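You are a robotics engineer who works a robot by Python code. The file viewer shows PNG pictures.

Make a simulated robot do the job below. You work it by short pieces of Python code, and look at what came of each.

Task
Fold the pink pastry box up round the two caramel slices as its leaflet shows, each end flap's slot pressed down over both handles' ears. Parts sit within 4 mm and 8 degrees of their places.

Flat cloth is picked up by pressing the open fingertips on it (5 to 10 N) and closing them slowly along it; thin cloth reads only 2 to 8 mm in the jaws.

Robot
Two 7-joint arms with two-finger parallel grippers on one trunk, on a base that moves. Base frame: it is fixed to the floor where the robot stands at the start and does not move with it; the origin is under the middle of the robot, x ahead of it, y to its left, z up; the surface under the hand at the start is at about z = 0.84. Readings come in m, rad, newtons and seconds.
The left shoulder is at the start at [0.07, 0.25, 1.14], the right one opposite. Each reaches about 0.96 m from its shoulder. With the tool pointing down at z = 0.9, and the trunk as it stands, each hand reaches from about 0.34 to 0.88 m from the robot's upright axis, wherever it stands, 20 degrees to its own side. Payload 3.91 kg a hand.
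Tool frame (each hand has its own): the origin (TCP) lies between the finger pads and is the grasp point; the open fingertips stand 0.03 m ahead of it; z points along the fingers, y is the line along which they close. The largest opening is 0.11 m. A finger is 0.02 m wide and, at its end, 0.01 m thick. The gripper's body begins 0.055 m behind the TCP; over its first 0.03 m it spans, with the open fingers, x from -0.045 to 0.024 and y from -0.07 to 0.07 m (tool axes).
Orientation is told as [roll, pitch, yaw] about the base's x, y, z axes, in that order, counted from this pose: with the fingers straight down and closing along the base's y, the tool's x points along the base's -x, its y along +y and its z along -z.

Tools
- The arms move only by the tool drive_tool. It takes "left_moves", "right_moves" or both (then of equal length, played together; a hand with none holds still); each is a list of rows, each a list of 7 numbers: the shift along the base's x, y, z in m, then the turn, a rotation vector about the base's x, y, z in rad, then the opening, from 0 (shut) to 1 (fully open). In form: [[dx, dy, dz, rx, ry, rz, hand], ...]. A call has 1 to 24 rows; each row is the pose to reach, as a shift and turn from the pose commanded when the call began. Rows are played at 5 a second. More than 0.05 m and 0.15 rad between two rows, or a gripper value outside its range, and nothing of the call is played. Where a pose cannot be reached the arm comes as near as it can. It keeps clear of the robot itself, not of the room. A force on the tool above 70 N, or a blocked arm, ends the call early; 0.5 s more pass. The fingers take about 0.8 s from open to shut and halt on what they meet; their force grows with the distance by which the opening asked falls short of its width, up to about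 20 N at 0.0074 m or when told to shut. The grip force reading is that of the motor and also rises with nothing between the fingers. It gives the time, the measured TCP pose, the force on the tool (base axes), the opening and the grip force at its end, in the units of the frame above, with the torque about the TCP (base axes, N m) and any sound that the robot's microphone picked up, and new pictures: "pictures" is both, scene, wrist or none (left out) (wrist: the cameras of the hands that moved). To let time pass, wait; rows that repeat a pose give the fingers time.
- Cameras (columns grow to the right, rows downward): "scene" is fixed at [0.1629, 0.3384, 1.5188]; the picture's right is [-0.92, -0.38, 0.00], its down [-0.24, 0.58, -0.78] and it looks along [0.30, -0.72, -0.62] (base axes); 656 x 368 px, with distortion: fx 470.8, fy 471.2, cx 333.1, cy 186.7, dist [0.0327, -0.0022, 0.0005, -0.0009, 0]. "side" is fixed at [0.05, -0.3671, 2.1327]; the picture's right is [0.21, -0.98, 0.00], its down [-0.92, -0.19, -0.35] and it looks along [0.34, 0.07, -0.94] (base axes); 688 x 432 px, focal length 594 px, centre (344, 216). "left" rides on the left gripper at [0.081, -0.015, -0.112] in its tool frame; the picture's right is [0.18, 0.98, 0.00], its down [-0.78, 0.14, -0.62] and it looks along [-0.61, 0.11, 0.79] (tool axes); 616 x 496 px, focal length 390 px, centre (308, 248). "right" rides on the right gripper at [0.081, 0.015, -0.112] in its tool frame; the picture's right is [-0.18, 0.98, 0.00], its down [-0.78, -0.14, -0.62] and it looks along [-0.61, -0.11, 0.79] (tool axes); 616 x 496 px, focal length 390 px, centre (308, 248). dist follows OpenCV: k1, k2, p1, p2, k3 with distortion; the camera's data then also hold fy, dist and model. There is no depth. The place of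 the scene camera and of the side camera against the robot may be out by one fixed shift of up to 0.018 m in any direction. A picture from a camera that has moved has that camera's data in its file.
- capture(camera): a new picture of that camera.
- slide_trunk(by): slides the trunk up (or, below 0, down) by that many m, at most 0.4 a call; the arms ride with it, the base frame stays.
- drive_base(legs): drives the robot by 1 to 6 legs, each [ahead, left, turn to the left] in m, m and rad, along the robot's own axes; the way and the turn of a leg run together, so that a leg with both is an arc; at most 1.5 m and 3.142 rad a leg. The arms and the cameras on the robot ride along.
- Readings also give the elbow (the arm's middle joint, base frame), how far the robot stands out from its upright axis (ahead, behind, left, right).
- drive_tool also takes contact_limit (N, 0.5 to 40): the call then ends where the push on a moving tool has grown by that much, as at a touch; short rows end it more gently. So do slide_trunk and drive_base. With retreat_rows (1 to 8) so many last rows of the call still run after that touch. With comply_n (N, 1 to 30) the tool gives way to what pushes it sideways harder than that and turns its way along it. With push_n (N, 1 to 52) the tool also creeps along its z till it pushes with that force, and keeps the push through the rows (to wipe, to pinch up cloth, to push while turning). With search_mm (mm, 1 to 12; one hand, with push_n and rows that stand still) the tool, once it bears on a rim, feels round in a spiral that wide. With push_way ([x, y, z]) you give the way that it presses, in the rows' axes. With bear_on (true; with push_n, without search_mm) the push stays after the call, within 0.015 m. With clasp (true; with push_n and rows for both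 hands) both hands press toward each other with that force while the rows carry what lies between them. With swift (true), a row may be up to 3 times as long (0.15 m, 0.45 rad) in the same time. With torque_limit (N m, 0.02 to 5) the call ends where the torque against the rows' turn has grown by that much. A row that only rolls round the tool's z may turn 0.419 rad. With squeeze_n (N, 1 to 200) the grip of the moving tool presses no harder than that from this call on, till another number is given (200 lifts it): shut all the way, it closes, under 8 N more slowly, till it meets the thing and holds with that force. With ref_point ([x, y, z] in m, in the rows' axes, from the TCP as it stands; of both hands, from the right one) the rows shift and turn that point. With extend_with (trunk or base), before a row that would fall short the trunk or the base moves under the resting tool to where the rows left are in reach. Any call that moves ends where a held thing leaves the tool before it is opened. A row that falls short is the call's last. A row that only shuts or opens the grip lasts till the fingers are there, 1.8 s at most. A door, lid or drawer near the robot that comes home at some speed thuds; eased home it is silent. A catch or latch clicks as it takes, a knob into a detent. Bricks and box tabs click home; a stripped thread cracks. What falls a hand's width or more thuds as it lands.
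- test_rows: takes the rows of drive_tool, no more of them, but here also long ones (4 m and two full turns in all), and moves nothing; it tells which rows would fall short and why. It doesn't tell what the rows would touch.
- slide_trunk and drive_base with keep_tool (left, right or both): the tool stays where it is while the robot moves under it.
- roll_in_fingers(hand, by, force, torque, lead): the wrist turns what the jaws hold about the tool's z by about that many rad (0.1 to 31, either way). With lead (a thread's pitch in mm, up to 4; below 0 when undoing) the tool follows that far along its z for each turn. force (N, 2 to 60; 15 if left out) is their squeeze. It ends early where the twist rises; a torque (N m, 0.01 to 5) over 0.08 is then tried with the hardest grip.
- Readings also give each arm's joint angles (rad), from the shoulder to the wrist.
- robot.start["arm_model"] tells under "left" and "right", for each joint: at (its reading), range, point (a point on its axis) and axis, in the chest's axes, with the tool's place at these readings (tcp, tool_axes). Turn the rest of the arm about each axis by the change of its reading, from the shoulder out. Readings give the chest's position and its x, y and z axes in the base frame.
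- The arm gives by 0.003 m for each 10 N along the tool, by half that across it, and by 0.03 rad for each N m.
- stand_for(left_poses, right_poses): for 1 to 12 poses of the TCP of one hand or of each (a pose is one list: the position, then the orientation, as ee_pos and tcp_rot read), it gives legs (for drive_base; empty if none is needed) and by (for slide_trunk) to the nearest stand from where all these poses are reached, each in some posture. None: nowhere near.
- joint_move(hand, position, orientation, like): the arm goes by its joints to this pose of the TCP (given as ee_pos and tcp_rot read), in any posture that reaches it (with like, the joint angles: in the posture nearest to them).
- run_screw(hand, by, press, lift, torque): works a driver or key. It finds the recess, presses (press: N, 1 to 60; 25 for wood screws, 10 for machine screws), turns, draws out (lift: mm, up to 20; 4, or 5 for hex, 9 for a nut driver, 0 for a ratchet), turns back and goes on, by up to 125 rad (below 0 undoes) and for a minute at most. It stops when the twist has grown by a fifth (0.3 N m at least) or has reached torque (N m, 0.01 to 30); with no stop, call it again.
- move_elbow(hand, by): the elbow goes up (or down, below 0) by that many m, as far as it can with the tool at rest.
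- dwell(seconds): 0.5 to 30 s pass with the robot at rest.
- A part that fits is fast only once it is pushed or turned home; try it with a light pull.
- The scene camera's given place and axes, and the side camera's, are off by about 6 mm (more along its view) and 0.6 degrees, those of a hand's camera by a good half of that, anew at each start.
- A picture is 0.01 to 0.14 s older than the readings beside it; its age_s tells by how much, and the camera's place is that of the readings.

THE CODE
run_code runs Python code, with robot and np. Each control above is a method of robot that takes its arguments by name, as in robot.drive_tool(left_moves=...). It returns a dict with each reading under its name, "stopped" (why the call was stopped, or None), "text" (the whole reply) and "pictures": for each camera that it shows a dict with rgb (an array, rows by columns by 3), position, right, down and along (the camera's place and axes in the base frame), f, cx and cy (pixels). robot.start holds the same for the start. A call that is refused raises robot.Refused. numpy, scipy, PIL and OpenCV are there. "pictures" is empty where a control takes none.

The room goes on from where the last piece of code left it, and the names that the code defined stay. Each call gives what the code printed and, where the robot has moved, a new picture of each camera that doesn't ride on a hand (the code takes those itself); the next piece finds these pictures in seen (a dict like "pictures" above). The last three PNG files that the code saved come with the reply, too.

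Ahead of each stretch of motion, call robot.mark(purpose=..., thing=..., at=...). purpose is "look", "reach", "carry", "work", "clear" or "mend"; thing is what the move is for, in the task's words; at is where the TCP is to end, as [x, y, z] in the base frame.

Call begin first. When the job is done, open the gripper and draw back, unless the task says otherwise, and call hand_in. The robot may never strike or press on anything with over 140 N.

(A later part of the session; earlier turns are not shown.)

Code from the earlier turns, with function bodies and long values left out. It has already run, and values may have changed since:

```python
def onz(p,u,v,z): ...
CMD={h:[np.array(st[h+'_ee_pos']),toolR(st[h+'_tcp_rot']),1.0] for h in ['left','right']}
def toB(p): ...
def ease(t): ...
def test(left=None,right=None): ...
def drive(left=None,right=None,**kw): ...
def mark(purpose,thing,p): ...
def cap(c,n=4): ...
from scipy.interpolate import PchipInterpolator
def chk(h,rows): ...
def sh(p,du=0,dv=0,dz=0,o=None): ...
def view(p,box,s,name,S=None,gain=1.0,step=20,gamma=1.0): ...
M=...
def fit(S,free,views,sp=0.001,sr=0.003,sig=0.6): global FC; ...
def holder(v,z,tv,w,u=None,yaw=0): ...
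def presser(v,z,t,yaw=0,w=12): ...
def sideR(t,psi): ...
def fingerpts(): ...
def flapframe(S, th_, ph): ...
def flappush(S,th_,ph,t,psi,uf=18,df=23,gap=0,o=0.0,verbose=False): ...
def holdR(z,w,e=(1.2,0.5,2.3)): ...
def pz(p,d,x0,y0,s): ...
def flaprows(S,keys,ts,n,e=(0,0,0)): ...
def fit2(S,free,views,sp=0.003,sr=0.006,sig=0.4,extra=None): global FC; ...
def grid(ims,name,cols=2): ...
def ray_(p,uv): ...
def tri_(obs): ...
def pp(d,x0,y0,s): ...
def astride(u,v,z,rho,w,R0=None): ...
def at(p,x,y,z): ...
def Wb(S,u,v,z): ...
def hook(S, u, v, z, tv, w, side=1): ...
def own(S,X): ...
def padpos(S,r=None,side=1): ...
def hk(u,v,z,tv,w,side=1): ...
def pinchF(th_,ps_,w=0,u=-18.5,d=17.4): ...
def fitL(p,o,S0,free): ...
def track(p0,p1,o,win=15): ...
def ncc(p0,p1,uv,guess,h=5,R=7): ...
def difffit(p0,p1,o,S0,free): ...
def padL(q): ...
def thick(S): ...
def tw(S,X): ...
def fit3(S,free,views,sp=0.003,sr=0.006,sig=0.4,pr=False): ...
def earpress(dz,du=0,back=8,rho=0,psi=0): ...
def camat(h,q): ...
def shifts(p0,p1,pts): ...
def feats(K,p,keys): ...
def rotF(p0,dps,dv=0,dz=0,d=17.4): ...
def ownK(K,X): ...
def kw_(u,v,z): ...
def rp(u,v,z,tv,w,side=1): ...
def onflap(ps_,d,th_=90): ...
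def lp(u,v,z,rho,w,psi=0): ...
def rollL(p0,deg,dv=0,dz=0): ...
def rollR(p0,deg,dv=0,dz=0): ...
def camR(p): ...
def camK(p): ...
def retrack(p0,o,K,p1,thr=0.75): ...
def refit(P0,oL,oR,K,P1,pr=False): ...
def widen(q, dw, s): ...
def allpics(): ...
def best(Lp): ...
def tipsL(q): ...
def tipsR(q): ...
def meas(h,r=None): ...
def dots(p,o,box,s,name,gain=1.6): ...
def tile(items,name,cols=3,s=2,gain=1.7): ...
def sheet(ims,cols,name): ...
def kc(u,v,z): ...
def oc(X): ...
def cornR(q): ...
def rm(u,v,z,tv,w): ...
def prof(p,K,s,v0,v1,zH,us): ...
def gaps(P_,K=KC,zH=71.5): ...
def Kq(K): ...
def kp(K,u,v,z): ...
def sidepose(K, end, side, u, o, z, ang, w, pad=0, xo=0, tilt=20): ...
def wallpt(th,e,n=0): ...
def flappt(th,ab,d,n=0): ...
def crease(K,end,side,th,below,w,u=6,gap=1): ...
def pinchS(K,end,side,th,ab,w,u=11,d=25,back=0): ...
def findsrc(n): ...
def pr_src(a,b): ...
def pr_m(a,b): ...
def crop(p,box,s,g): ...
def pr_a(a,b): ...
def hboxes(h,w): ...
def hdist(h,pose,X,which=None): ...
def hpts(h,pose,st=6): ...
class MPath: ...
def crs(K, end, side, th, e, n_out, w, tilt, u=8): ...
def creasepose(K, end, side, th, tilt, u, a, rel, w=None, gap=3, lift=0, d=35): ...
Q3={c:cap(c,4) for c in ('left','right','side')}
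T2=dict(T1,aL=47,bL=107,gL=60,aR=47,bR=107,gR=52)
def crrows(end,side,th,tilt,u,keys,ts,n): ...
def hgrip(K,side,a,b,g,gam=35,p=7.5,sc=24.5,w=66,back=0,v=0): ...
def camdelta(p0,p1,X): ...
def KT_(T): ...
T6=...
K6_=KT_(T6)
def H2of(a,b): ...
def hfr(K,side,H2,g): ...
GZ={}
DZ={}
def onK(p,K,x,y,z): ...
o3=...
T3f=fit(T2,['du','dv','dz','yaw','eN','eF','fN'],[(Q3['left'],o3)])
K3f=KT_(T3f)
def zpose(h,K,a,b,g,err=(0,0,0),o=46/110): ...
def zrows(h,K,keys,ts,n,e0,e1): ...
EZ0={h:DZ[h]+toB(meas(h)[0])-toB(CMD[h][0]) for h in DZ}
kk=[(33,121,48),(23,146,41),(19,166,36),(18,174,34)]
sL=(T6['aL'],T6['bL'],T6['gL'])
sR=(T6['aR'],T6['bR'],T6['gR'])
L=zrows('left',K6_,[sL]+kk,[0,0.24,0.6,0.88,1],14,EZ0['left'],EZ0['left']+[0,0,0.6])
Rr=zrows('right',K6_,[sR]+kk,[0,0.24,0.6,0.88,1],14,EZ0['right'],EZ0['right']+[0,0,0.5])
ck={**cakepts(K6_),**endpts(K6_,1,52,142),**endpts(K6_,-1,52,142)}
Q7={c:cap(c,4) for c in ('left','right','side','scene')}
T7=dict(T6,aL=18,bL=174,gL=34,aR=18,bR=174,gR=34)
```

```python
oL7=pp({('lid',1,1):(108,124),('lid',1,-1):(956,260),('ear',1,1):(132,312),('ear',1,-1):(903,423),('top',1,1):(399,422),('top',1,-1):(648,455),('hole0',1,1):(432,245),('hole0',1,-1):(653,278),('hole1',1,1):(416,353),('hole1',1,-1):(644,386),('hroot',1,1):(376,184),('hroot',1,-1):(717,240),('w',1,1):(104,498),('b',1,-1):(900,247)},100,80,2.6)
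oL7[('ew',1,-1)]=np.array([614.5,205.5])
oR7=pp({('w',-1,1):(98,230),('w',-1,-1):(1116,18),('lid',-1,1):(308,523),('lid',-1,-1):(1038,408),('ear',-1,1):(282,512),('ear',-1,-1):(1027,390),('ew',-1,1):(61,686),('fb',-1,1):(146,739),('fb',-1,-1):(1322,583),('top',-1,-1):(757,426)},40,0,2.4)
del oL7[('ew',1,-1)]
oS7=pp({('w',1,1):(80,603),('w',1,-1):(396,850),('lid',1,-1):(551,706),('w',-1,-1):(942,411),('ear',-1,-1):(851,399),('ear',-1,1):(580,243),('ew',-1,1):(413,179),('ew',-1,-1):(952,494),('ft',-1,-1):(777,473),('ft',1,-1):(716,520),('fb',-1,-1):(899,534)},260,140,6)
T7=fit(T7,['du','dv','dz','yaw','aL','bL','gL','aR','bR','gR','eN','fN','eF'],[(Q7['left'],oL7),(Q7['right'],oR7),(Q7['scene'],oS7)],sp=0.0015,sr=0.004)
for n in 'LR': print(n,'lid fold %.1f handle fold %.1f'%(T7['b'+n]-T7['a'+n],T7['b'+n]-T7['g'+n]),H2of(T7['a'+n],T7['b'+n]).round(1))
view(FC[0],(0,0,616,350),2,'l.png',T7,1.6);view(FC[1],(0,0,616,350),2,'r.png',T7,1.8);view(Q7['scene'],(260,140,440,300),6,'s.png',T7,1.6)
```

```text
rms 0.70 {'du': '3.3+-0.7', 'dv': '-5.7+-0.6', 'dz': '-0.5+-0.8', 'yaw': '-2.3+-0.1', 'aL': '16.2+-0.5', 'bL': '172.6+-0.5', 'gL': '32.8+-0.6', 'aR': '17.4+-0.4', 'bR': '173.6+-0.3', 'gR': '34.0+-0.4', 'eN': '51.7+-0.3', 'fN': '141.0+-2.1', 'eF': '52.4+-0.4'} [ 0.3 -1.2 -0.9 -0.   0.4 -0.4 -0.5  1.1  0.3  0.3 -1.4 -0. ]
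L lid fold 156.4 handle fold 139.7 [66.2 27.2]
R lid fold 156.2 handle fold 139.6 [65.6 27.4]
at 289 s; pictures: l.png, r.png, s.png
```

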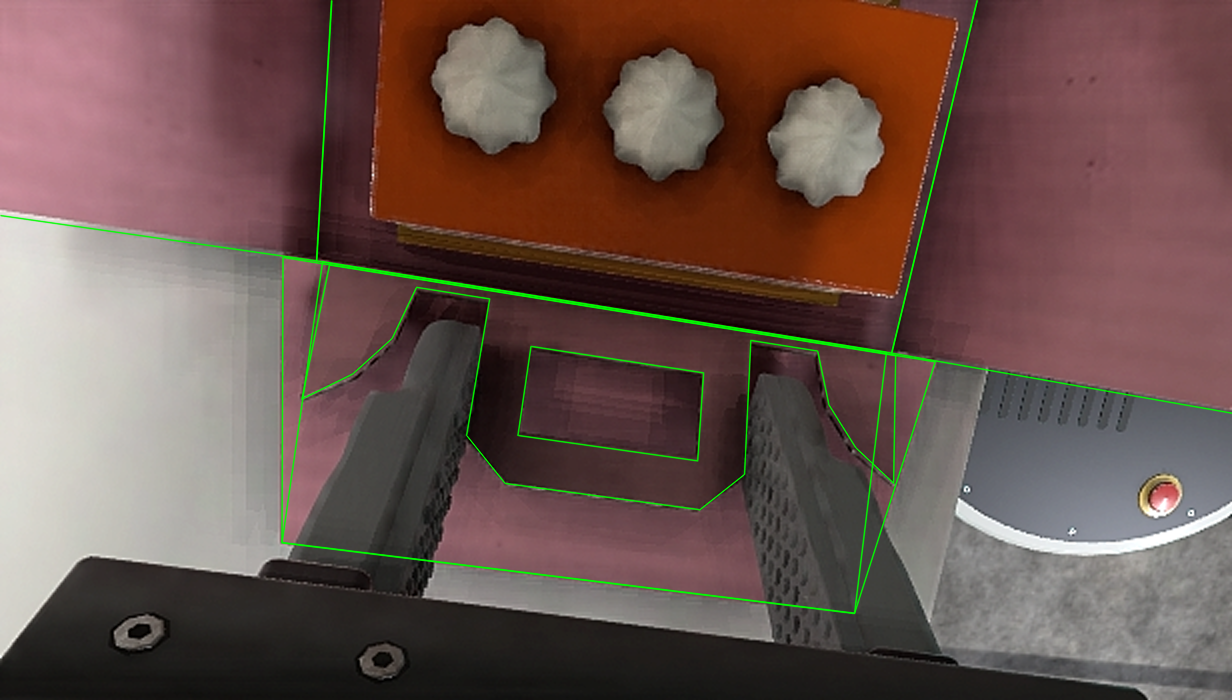

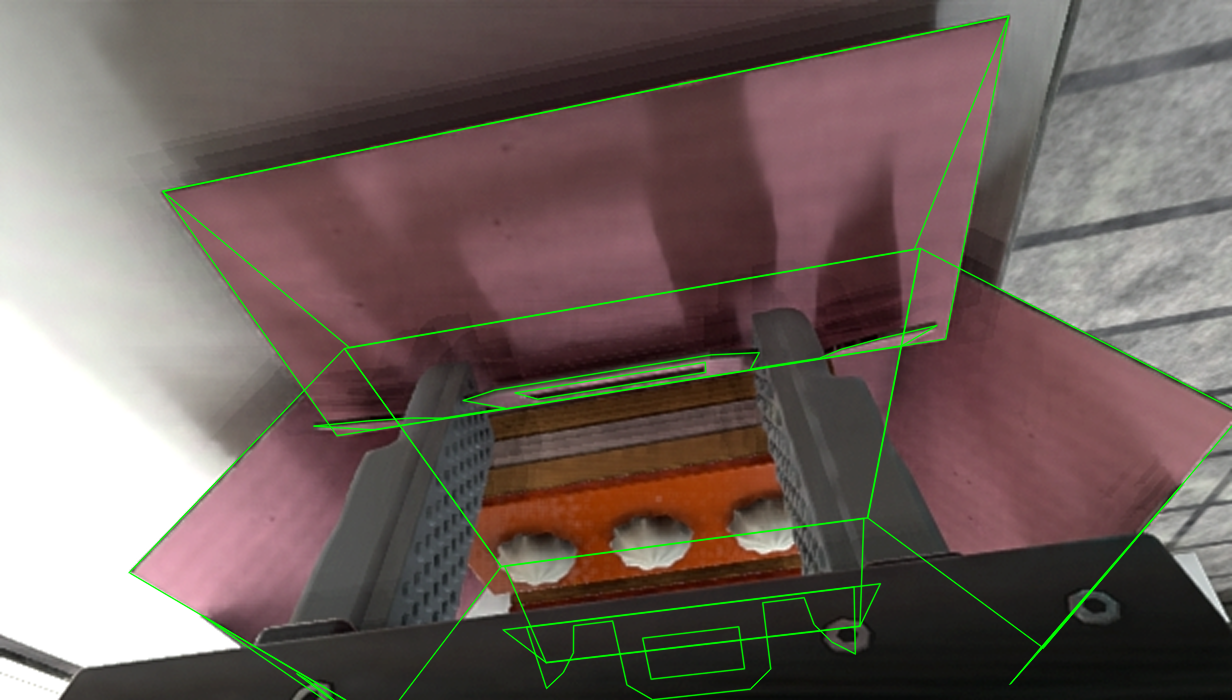

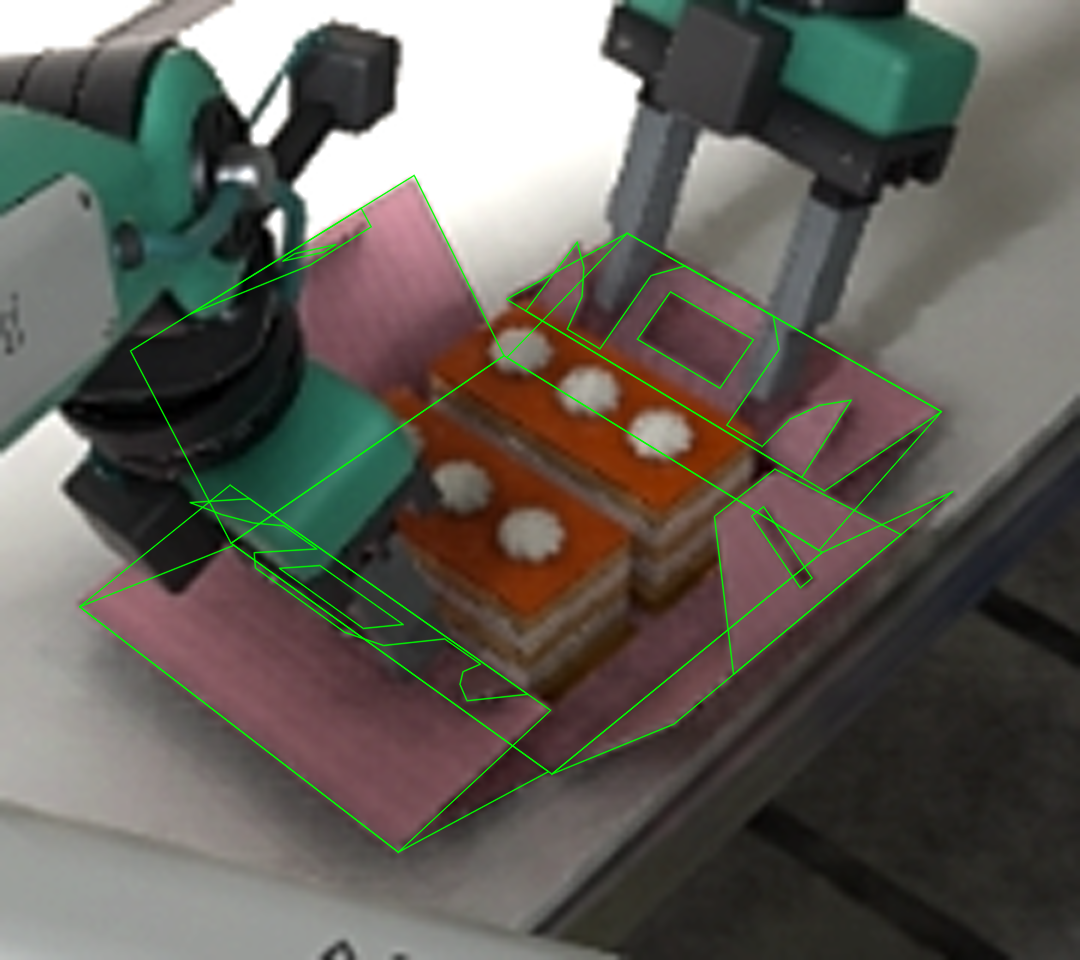

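```python
K7_=KT_(T7)
def regrip(h,K,T):
    sd,n=(1,'L') if h=='left' else (-1,'R');o,Q=hfr(K,sd,H2of(T['a'+n],T['b'+n]),T['g'+n]);GZ[h]=(Q.T@(CMD[h][0]-o),Q.T@CMD[h][1]);return (T['a'+n],T['b'+n],T['g'+n])
sL=regrip('left',K7_,T7);sR=regrip('right',K7_,T7);tg=(16.5,184.5,30.5)
def zlin(h,K,s0,s1,n):
    sd=1 if h=='left' else -1;A,Bq=H2of(*s0[:2]),H2of(*s1[:2]);out=[]
    for t in np.linspace(0,1,n+1)[1:]:
        t=0.5*t+0.5*ease(t);o_,Q=hfr(K,sd,A+(Bq-A)*t,s0[2]+(s1[2]-s0[2])*t);out.append([o_+Q@GZ[h][0],Q@GZ[h][1],46/110])
    return out
L=zlin('left',K7_,sL,tg,5);Rr=zlin('right',K7_,sR,tg,5)
mark('work','creases of both lids and handles',Rr[-1][0])
r=drive(left=L+[L[-1]]*3,right=Rr+[Rr[-1]]*3,contact_limit=5)
Q8={c:cap(c,4) for c in ('left','right','scene')}
view(Q8['left'],(100,80,616,330),2.6,'l.png',None,2.0);view(Q8['right'],(40,0,616,330),2.4,'r.png',None,1.8);view(Q8['scene'],(260,140,440,300),6,'s.png',None,1.6)
```

```text
t 290.5 stopped: stopped in row 5 (right hand): the force on the tool changed by as much as was asked; the commanded pose now lies on the row's line, as far along as the tool got
left B [96.8  0.2 53.6] z [-0.412 -0.017 -0.911] y [ 0.054 -0.999 -0.005] F [ 2.96 -1.85  1.1 ] T [-0.075  0.089 -0.05 ] w 0.0551 g 17.8 q [ 1.85  0.62 -2.1   1.81 -1.15  0.82 -0.68]
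right B [-92.8  -9.6  52.7] z [ 0.399  0.027 -0.917] y [ 0.054 -0.999 -0.006] F [-2.78  0.21  0.4 ] T [-0.045 -0.101 -0.03 ] w 0.0556 g 17.4 q [ 1.81  0.65 -2.04  1.87  1.85 -0.83 -0.46]
  > left joints allow a turn about the tool's z of: [2.269, -4.014]
  > right joints allow a turn about the tool's z of: [3.84, -2.443]
  > stopped in row 5 (right hand): the force on the tool changed by as much as was asked; the commanded pose now lies on the row's line, as far along as the tool got
   left err [1.1 0.7 4.1] [-0.003  0.024 -0.001]
   right err [-1.5  0.1  4. ] [-0.007 -0.019 -0.001]
at 290 s; pictures: scene, side, l.png, r.png, s.png
```

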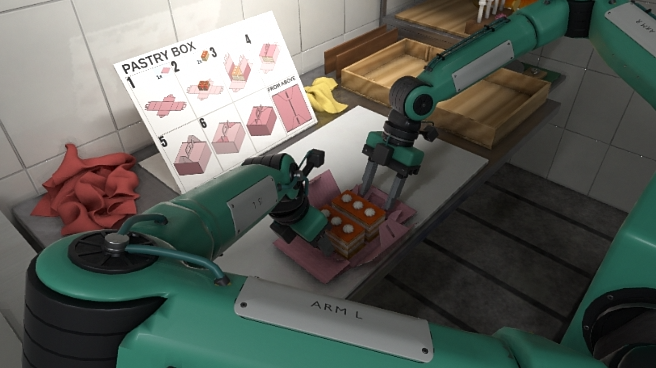

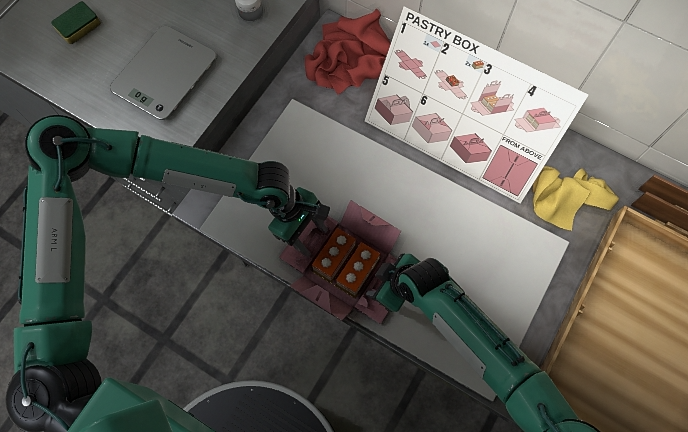

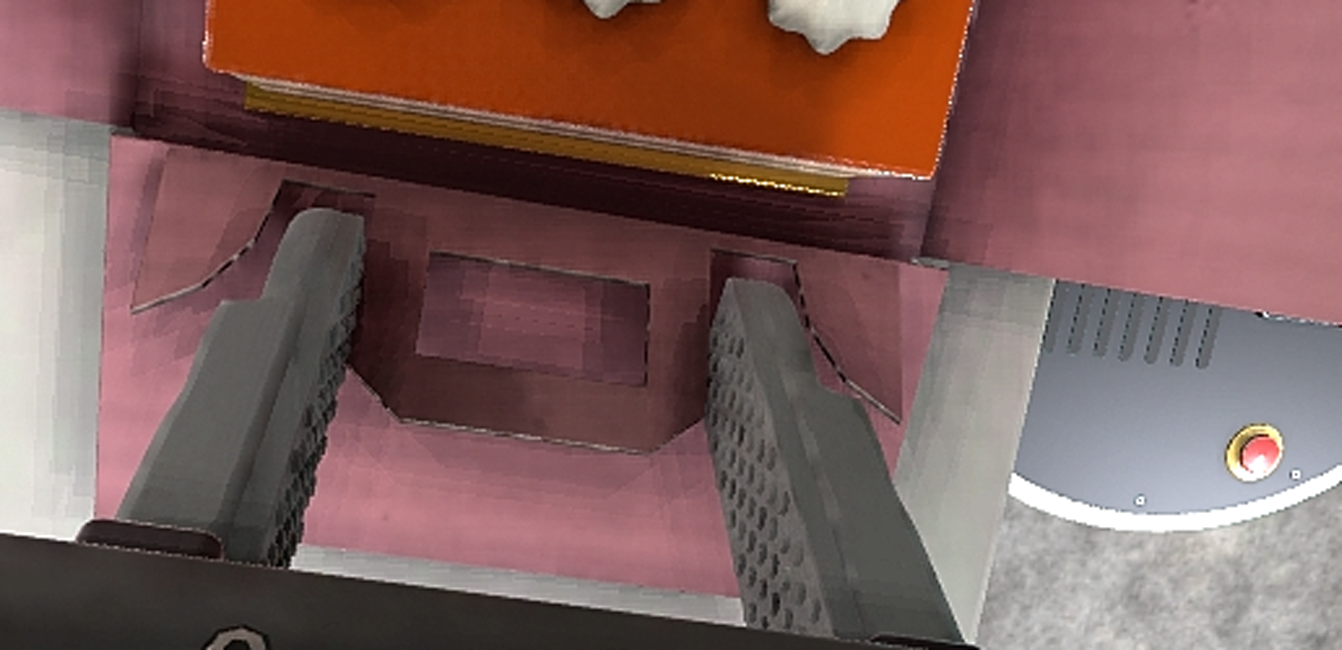

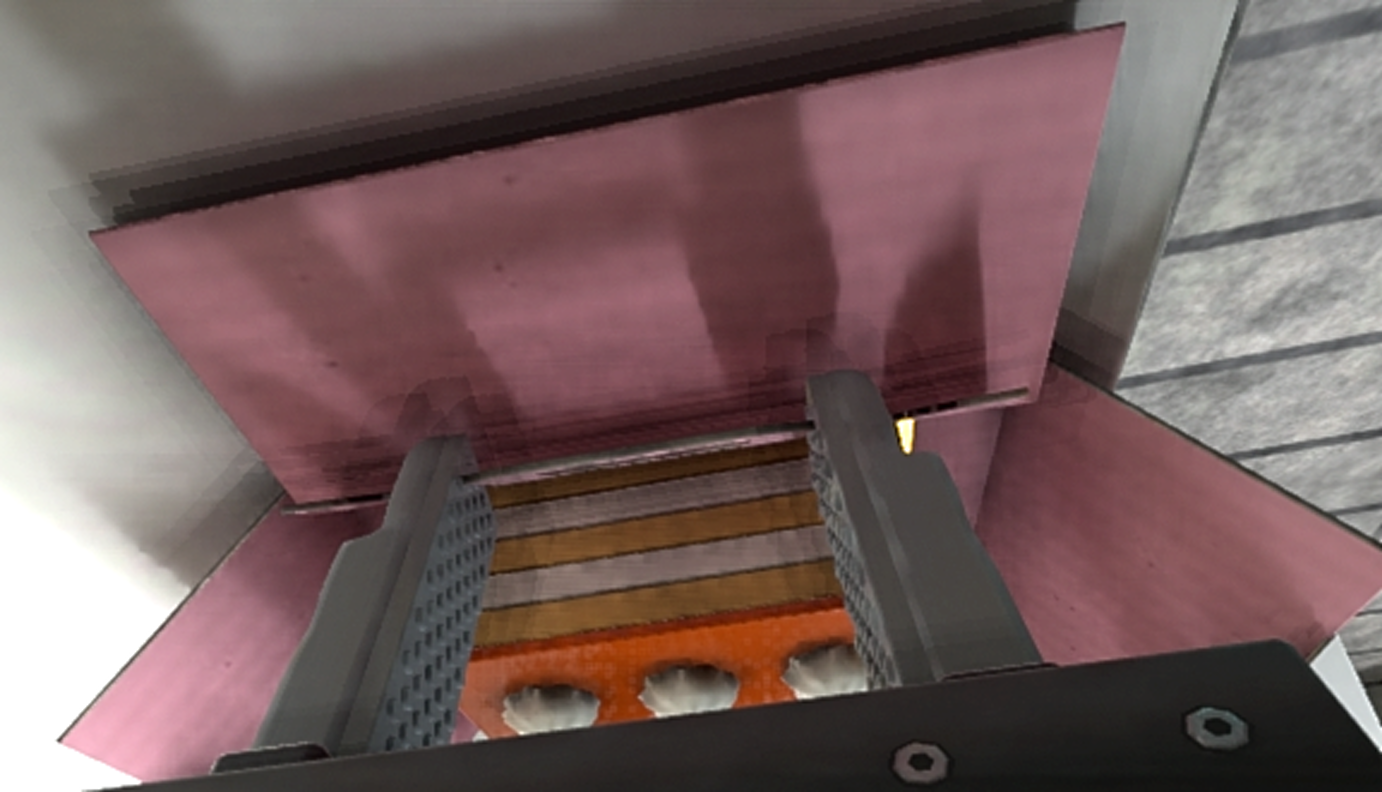

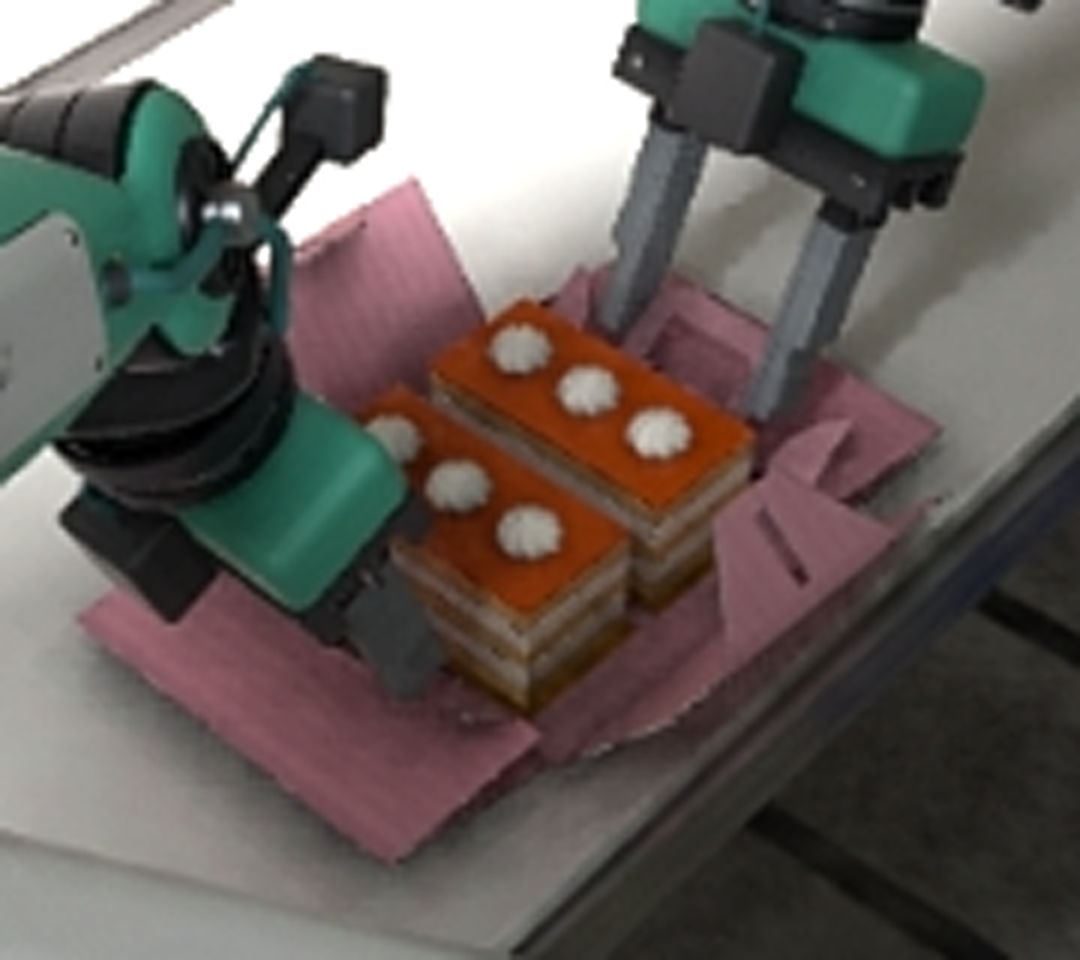

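```python
oL8=pp({('lid',1,1):(111,136),('lid',1,-1):(948,271),('ear',1,1):(131,313),('ear',1,-1):(899,421),('top',1,1):(401,420),('top',1,-1):(650,453),('hole0',1,1):(430,253),('hole0',1,-1):(649,285),('hole1',1,1):(417,353),('hole1',1,-1):(645,386),('hroot',1,1):(375,194),('hroot',1,-1):(712,249),('b',1,-1):(921,257),('b',1,1):(133,128)},100,80,2.6)
oL8[('w',1,1)]=np.array([100+95/2.6-.5,80+520/2.6-.5])
oR8=pp({('w',-1,1):(89,233),('w',-1,-1):(1126,23),('lid',-1,-1):(1038,402),('ear',-1,1):(281,513),('ear',-1,-1):(1028,393),('ew',-1,1):(57,741),('top',-1,-1):(757,429)},40,0,2.4)
oS8=pp({('w',1,1):(78,622),('w',1,-1):(390,863),('lid',1,-1):(541,735),('w',-1,-1):(943,431),('ear',-1,-1):(852,424),('ear',-1,1):(582,267),('ew',-1,1):(414,178),('ew',-1,-1):(945,497),('ft',-1,-1):(773,474),('ft',1,-1):(714,519),('fb',-1,-1):(896,535)},260,140,6)
del oL8[('w',1,1)]
T8=fit(T7,['du','dv','dz','yaw','aL','bL','gL','aR','bR','gR','eN','fN','eF'],[(Q8['left'],oL8),(Q8['right'],oR8),(Q8['scene'],oS8)],sp=0.0015,sr=0.004)
for n in 'LR': print(n,'lid fold %.1f handle fold %.1f'%(T8['b'+n]-T8['a'+n],T8['b'+n]-T8['g'+n]),H2of(T8['a'+n],T8['b'+n]).round(1))
view(FC[0],(0,0,616,350),2,'l.png',T8,1.6);view(FC[1],(0,0,616,350),2,'r.png',T8,1.8)
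K8_=KT_(T8)
for i,(h,sd,n) in enumerate((('left',1,'L'),('right',-1,'R'))):
    m=meas(h);tip=m[0]+m[1][:,2]*0.03;d=camdelta(Q8[h],FC[i],tip)
    H2=H2of(T8['a'+n],T8['b'+n]);g=T8['g'+n]
    t=ownK(K8_,tip+M@d/1000);t2=np.array([sd*t[0],t[2]])-H2;zz=(Kq(K8_).T@m[1][:,2]);tau=np.degrees(np.arctan2(-zz[2],-sd*zz[0]))
    C=t2-10*dirv(tau+90);print(h,'gamma %.1f sc %.1f p %.1f v %.1f'%(tau-g,C@dirv(g),-C@dirv(g+90),t[1]),'corner over lid %.1f'%(C@dirv(T8['b'+n]-90)-0.75))
```

```text
rms 0.79 {'du': '1.9+-0.7', 'dv': '-3.7+-0.6', 'dz': '-1.6+-0.8', 'yaw': '-2.7+-0.1', 'aL': '8.0+-0.7', 'bL': '175.2+-0.8', 'gL': '37.2+-0.5', 'aR': '8.6+-0.4', 'bR': '174.3+-0.4', 'gR': '34.0+-0.5', 'eN': '50.7+-0.6', 'fN': '141.3+-2.1', 'eF': '52.6+-0.5'} [ 0.9 -1.2 -1.4  0.5  0.3 -0.6 -0.3  0.5  0.1  0.2 -0.8 -0.3]
L lid fold 167.2 handle fold 138.0 [67.9 14.8]
R lid fold 165.7 handle fold 140.3 [67.9 16.6]
left gamma 28.5 sc 22.5 p 8.4 v 1.0 corner over lid 8.0
right gamma 32.4 sc 23.1 p 7.6 v -1.4 corner over lid 8.2
at 290 s; pictures: l.png, r.png
```

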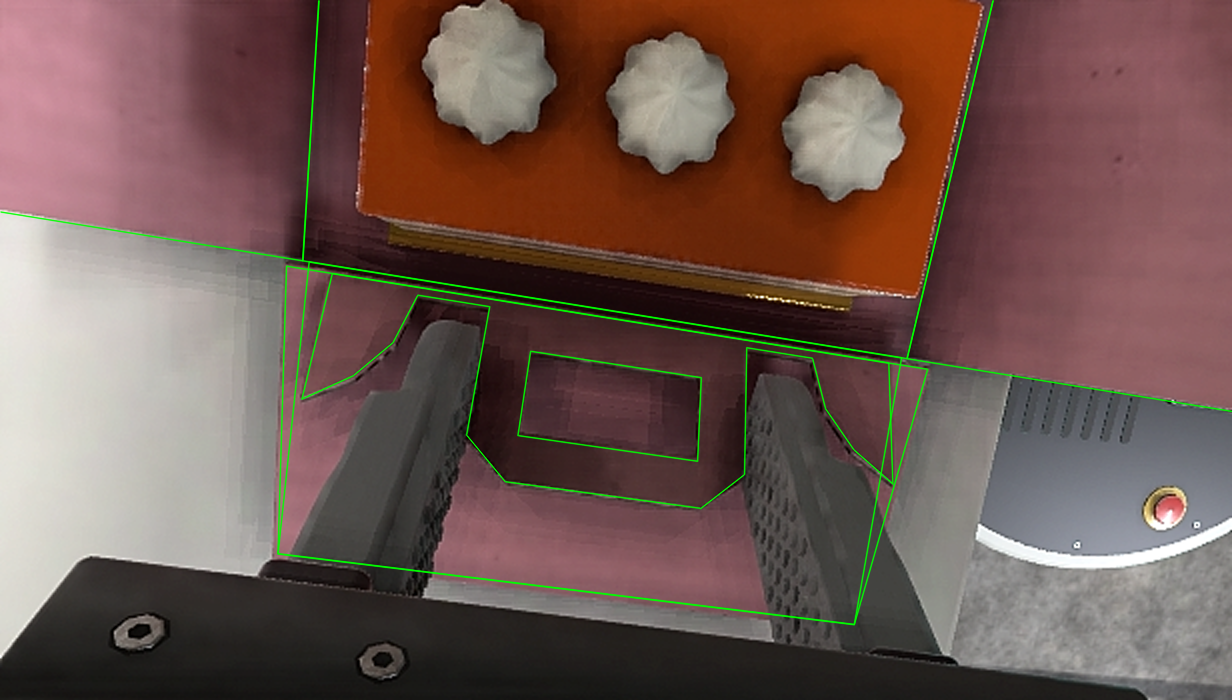

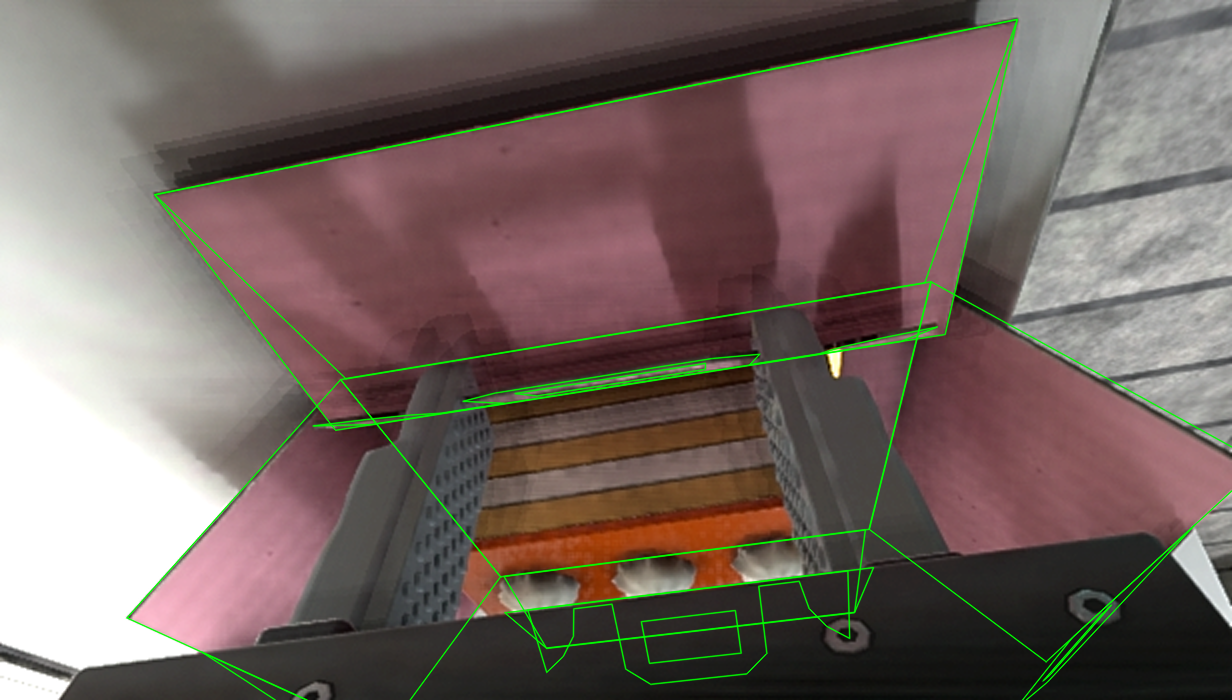

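```python
sL=regrip('left',K8_,T8);sR=regrip('right',K8_,T8)
def zvia(h,K,keys,ts,n):
    sd=1 if h=='left' else -1;f=PchipInterpolator(ts,np.array(keys,float));out=[]
    for t in np.linspace(0,1,n+1)[1:]:
        k=f(t);o_,Q=hfr(K,sd,k[:2],k[2]);out.append([o_+Q@GZ[h][0],Q@GZ[h][1],46/110])
    return out
print(ik2((66.5,33)))
gt=ik2((66.5,33))[1]-154.5
L=zvia('left',K8_,[(*H2of(*sL[:2]),sL[2]),(67.5,25,31),(66.5,33,gt)],[0,0.4,1],7);Rr=zvia('right',K8_,[(*H2of(*sR[:2]),sR[2]),(67.5,26,29),(66.5,33,gt)],[0,0.4,1],7)
tt=test(L,Rr);print(chk('left',L),chk('right',Rr),tt,clr('left',L[-1],ck),clr('right',Rr[-1],ck));assert 'every row' in tt
mark('work','creases of both handles',Rr[-1][0])
r=drive(left=L+[L[-1]]*3,right=Rr+[Rr[-1]]*3)
Q9={c:cap(c,4) for c in ('left','right','scene')}
view(Q9['left'],(100,80,616,330),2.6,'l.png',None,2.0);view(Q9['right'],(40,0,616,330),2.4,'r.png',None,1.8);view(Q9['scene'],(260,140,440,300),6,'s.png',None,1.6)
```

```text
(np.float64(17.403690095706743), np.float64(168.63276322213068))
[0.003 0.085] [0.003 0.076] every row is in reach [(18.3, 'cake'), (53.2, 'endF'), ('zmin', 30.0)] [(20.3, 'cake'), (54.7, 'endN'), ('zmin', 28.9)]
t 292.6 stopped: None
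left B [109.5  -1.1  58. ] z [-0.743 -0.031 -0.669] y [ 0.051 -0.999 -0.01 ] F [3.07 0.01 1.  ] T [ 0.077  0.132 -0.14 ] w 0.0551 g 17.6 q [ 1.58  0.83 -1.86  1.8  -0.89  0.72 -1.07]
right B [-102.4  -10.7   58.9] z [ 0.691  0.042 -0.722] y [ 0.054 -0.999 -0.006] F [-3.44  0.43  1.6 ] T [ 0.044 -0.12   0.   ] w 0.0556 g 17.5 q [ 1.61  0.84 -1.86  1.88  2.03 -0.68 -0.77]
  > left_mean force: [1.27, 3.24, 1.46]
  > right_mean force: [-0.65, -3.83, 1.59]
  > left joints allow a turn about the tool's z of: [2.094, -4.887]
  > right joints allow a turn about the tool's z of: [4.363, -2.269]
   left err [ 0.4 -1.8  0.1] [-0.002 -0.011  0.001]
   right err [ 0.3 -0.7  1.2] [-0.003  0.006  0.001]
at 293 s; pictures: scene, side, l.png, r.png, s.png
```

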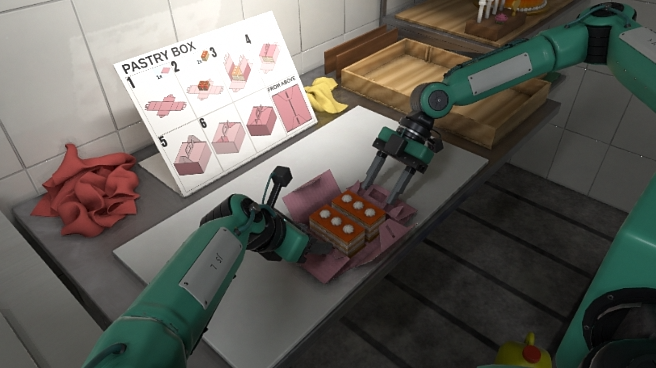

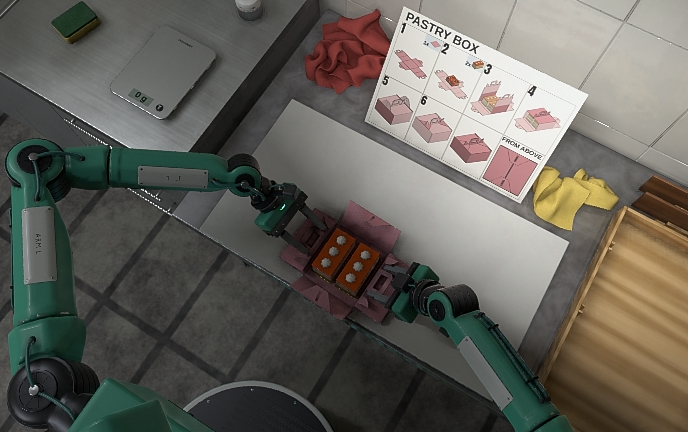

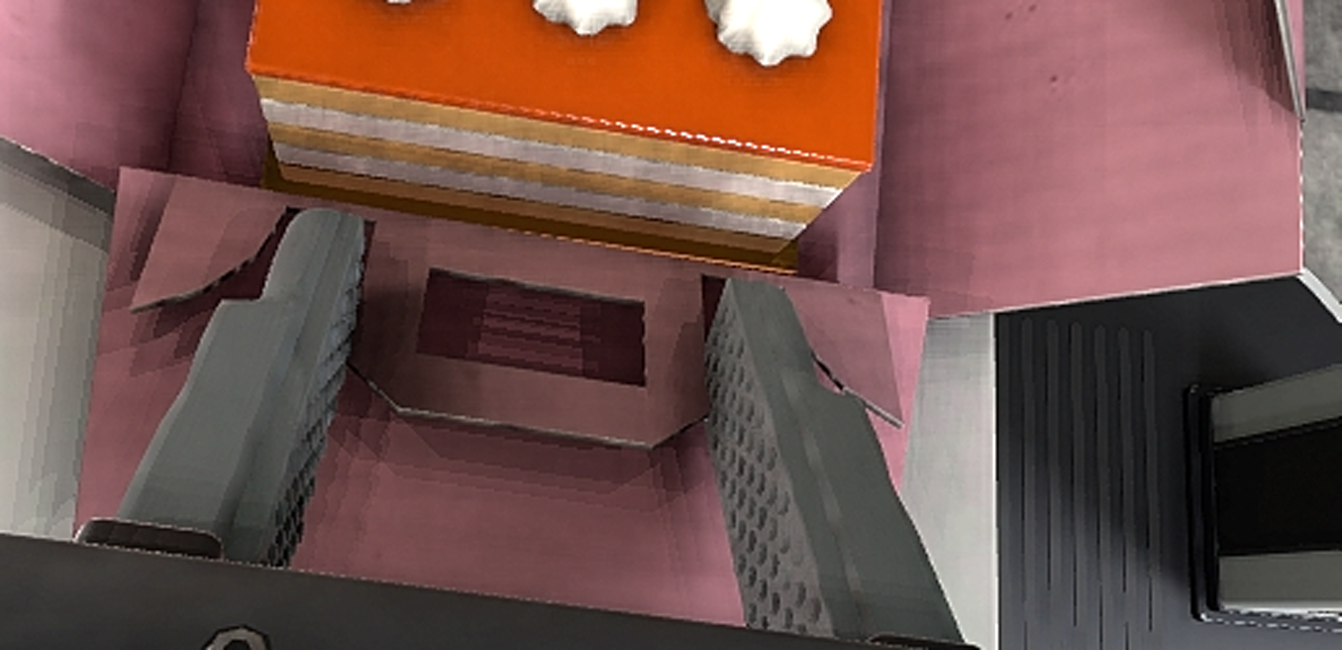

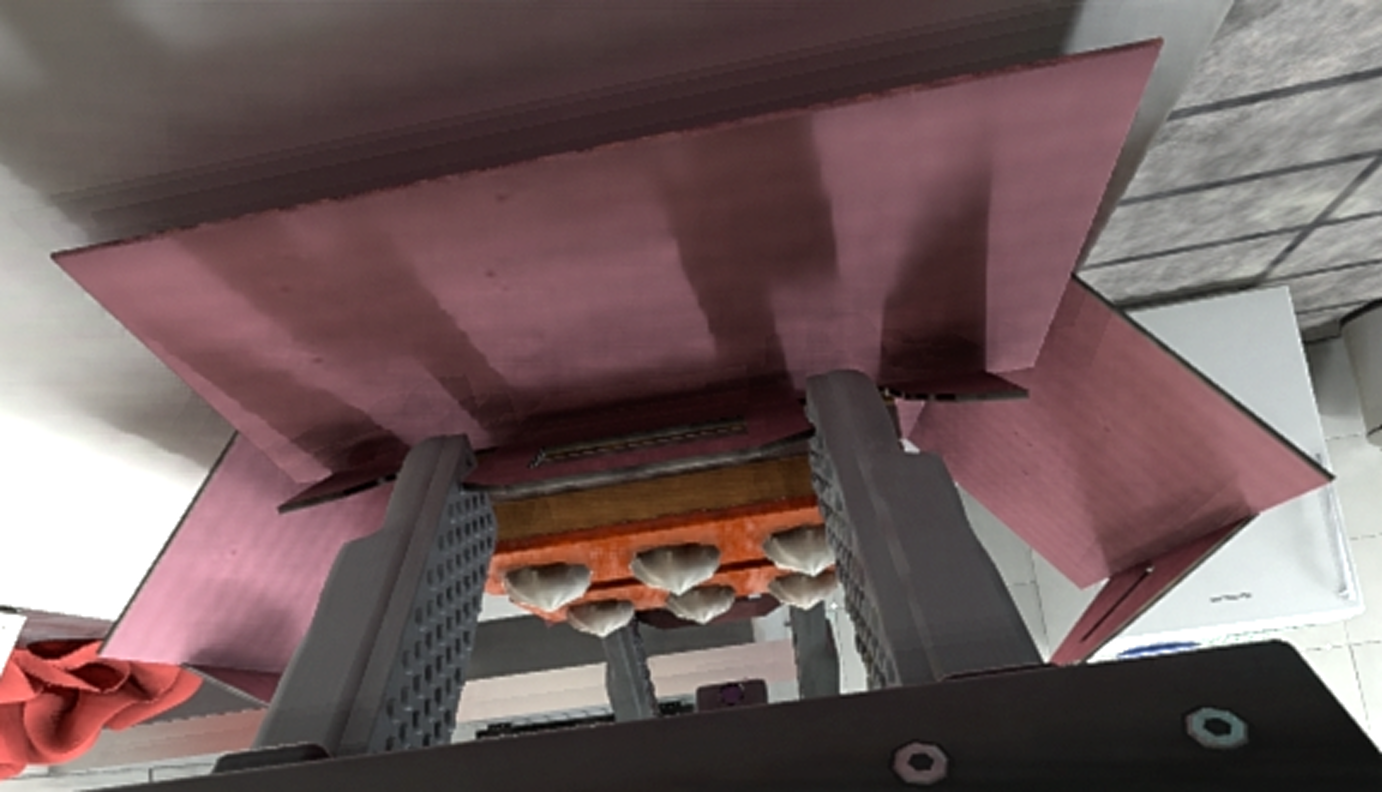

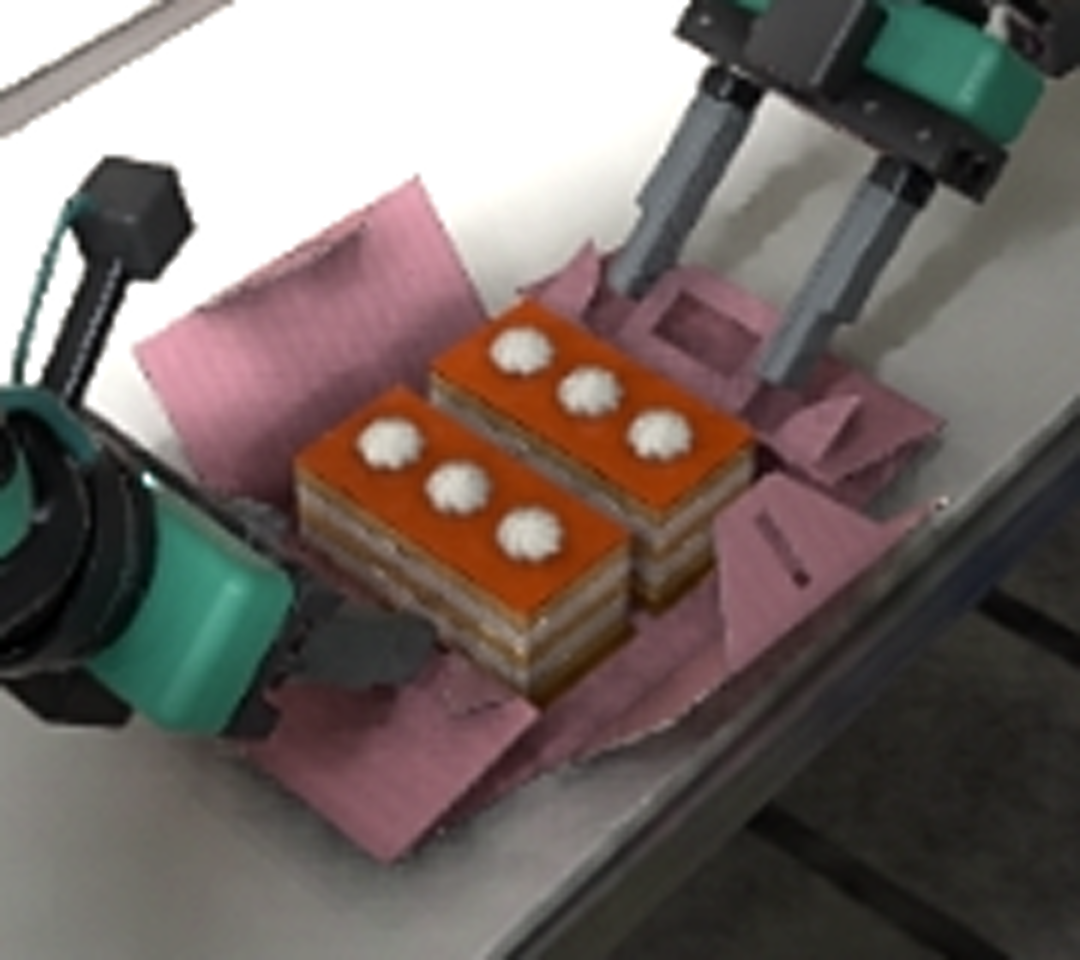

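```python
oL9=pp({('lid',1,1):(121,167),('lid',1,-1):(930,297),('ear',1,1):(129,310),('ear',1,-1):(903,428),('top',1,1):(398,411),('top',1,-1):(653,447),('hole0',1,1):(431,269),('hole0',1,-1):(645,303),('hole1',1,1):(418,353),('hole1',1,-1):(645,386),('hroot',1,1):(377,221),('hroot',1,-1):(703,276),('ew',1,-1):(1302,272)},100,80,2.6)
oR9=pp({('w',-1,1):(51,256),('w',-1,-1):(1163,40),('lid',-1,-1):(1035,367),('ear',-1,1):(278,511),('ear',-1,-1):(1028,394),('ew',-1,1):(100,654),('ew',-1,-1):(1334,478),('fb',-1,-1):(1256,513),('top',-1,-1):(760,448),('ew',1,-1):(1083,588)},40,0,2.4)
oS9=pp({('w',1,-1):(388,864),('lid',1,-1):(540,713),('w',-1,-1):(946,425),('ear',-1,-1):(858,394),('ear',-1,1):(591,240),('ew',-1,1):(416,177),('ew',1,1):(133,349),('ew',-1,-1):(947,499),('ft',-1,-1):(774,475),('ft',1,-1):(714,520),('fb',-1,-1):(897,536)},260,140,6)
T9=fit(dict(T8,aL=10,bL=168,gL=30,aR=10,bR=168,gR=30),['du','dv','dz','yaw','aL','bL','gL','aR','bR','gR','eN','fN','eF'],[(Q9['left'],oL9),(Q9['right'],oR9),(Q9['scene'],oS9)],sp=0.0015,sr=0.004)
def rep(T,Q):
    Kx=KT_(T)
    for i,(h,sd,n) in enumerate((('left',1,'L'),('right',-1,'R'))):
        m=meas(h);tip=m[0]+m[1][:,2]*0.03;d=camdelta(Q[h],FC[i],tip)
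        H2=H2of(T['a'+n],T['b'+n]);g=T['g'+n]
        t=ownK(Kx,tip+M@d/1000);t2=np.array([sd*t[0],t[2]])-H2;zz=(Kq(Kx).T@m[1][:,2]);tau=np.degrees(np.arctan2(-zz[2],-sd*zz[0]))
        C=t2-10*dirv(tau+90);print(h,'lid fold %.1f handle fold %.1f'%(T['b'+n]-T['a'+n],T['b'+n]-g),H2.round(1),'gamma %.1f sc %.1f p %.1f v %.1f'%(tau-g,C@dirv(g),-C@dirv(g+90),t[1]),'corner over lid %.1f'%(C@dirv(T['b'+n]-90)-0.75))
rep(T9,Q9)
view(FC[0],(0,0,616,350),2,'l.png',T9,1.6);view(FC[1],(0,0,616,350),2,'r.png',T9,1.8)
```

```text
rms 0.72 {'du': '2.6+-0.7', 'dv': '-5.1+-0.6', 'dz': '-2.0+-0.8', 'yaw': '-2.9+-0.1', 'aL': '10.5+-0.7', 'bL': '166.0+-0.8', 'gL': '27.3+-0.4', 'aR': '13.0+-0.3', 'bR': '166.7+-0.3', 'gR': '26.0+-0.4', 'eN': '52.3+-0.2', 'fN': '140.1+-2.1', 'eF': '53.2+-0.4'} [ 0.5 -0.9 -0.4 -0.6 -0.3 -0.3  0.6  1.5 -0.2 -0.1 -1.  -0.1]
left lid fold 155.5 handle fold 138.7 [69.1 28.1] gamma 14.7 sc 20.5 p 6.2 v 0.3 corner over lid 8.1
right lid fold 153.7 handle fold 140.8 [68.3 30.1] gamma 20.2 sc 19.7 p 7.2 v 0.0 corner over lid 6.1
at 293 s; pictures: l.png, r.png
```

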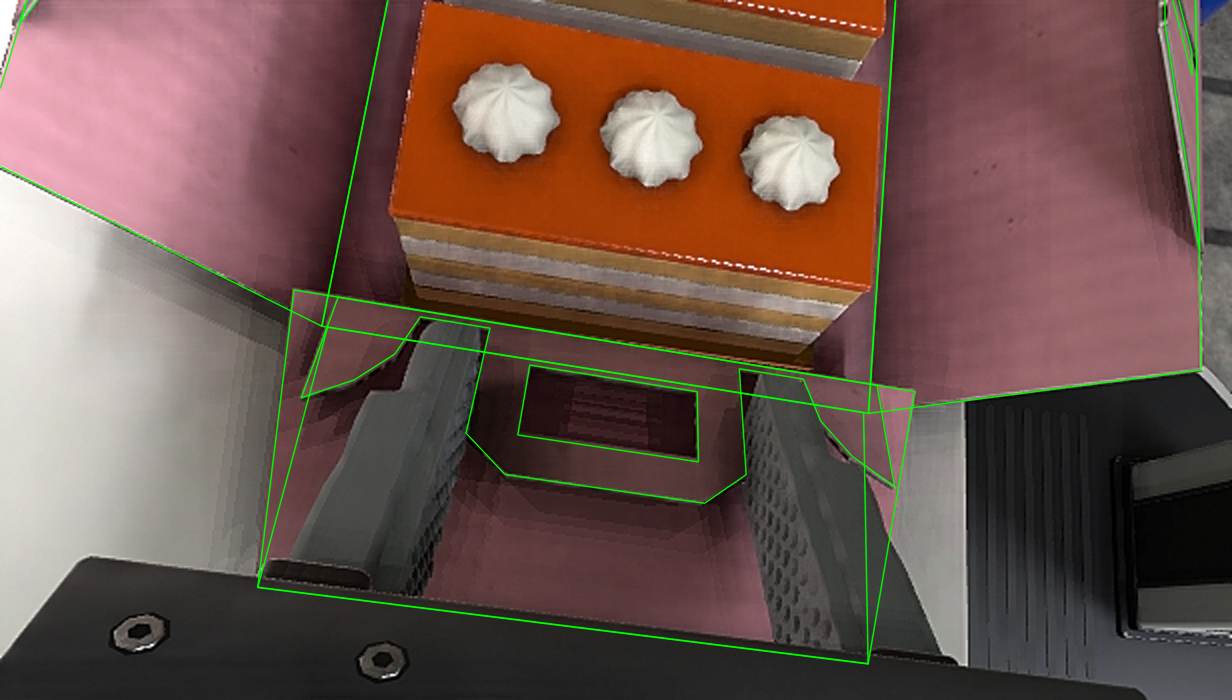

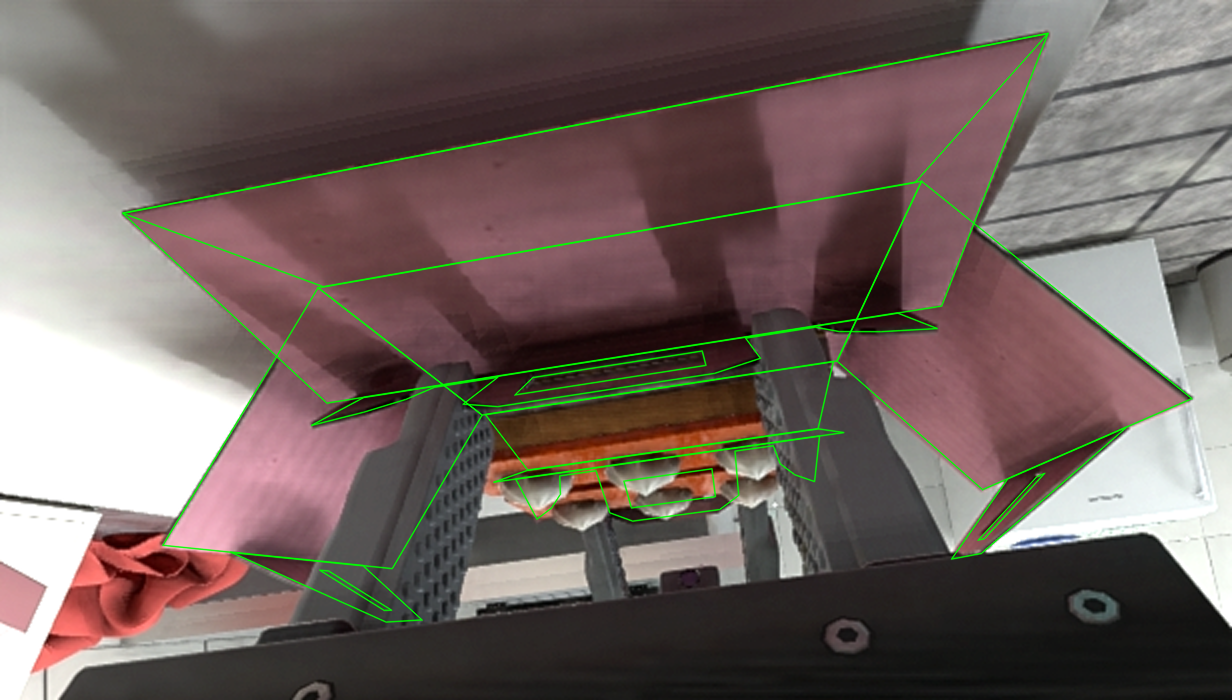

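```python
K9_=KT_(T9)
sL=regrip('left',K9_,T9);sR=regrip('right',K9_,T9)
rel_=(*H2of(41,129),48)
def kz(s): return [(*H2of(*s[:2]),s[2]),(68,60,36),(59,83,45),(35,86,50),(11,74,50),(40,88,57),rel_]
tsz=[0,0.17,0.31,0.44,0.6,0.8,1]
L=zvia('left',K9_,kz(sL),tsz,20);Rr=zvia('right',K9_,kz(sR),tsz,20)
f=PchipInterpolator(tsz,np.array(kz(sL),float))
for i,t in enumerate(np.linspace(0,1,21)[1:]):
    k=f(t);a_,b_=ik2(k[:2]);print(k.round(0),'wall %.0f lid %.0f handle %.0f'%(a_,b_-a_,b_-k[2]),hh(L[i],Rr[i]))
L+=[sh(L[-1],o=w/110) for w in (58,61.5,61.5,61.5)];Rr+=[sh(Rr[-1],o=w/110) for w in (58,61.5,61.5,61.5)]
print(chk('left',L),chk('right',Rr),test(L,Rr))
```

```text
[69. 38. 30.] wall 15 lid 147 handle 133 153.5
[69. 47. 32.] wall 20 lid 138 handle 126 151.5
[68. 56. 35.] wall 25 lid 130 handle 120 149.2
[67. 66. 38.] wall 30 lid 121 handle 113 145.5
[64. 76. 41.] wall 38 lid 110 handle 107 137.4
[60. 82. 44.] wall 44 lid 103 handle 102 126.7
[53. 84. 47.] wall 50 lid 100 handle 103 103.1
[43. 86. 49.] wall 58 lid 96 handle 105 71.7
[33. 86. 50.] wall 66 lid 92 handle 108 49.8
[24. 82. 50.] wall 73 lid 91 handle 114 31.4
[15. 77. 50.] wall 79 lid 92 handle 121 15.0
[11. 74. 50.] wall 82 lid 92 handle 124 7.9
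[14. 76. 51.] wall 79 lid 92 handle 120 7.3
[21. 80. 54.] wall 74 lid 93 handle 113 7.1
[31. 85. 56.] wall 67 lid 93 handle 104 10.8
[40. 88. 57.] wall 61 lid 92 handle 97 22.1
[48. 90. 56.] wall 56 lid 92 handle 92 41.7
[57. 92. 55.] wall 51 lid 91 handle 88 68.9
[66. 94. 52.] wall 46 lid 90 handle 84 102.4
[76. 95. 48.] wall 41 lid 88 handle 81 141.4
[0.013 0.066] [0.013 0.066] every row is in reach
at 293 s; pictures: scene, side
```

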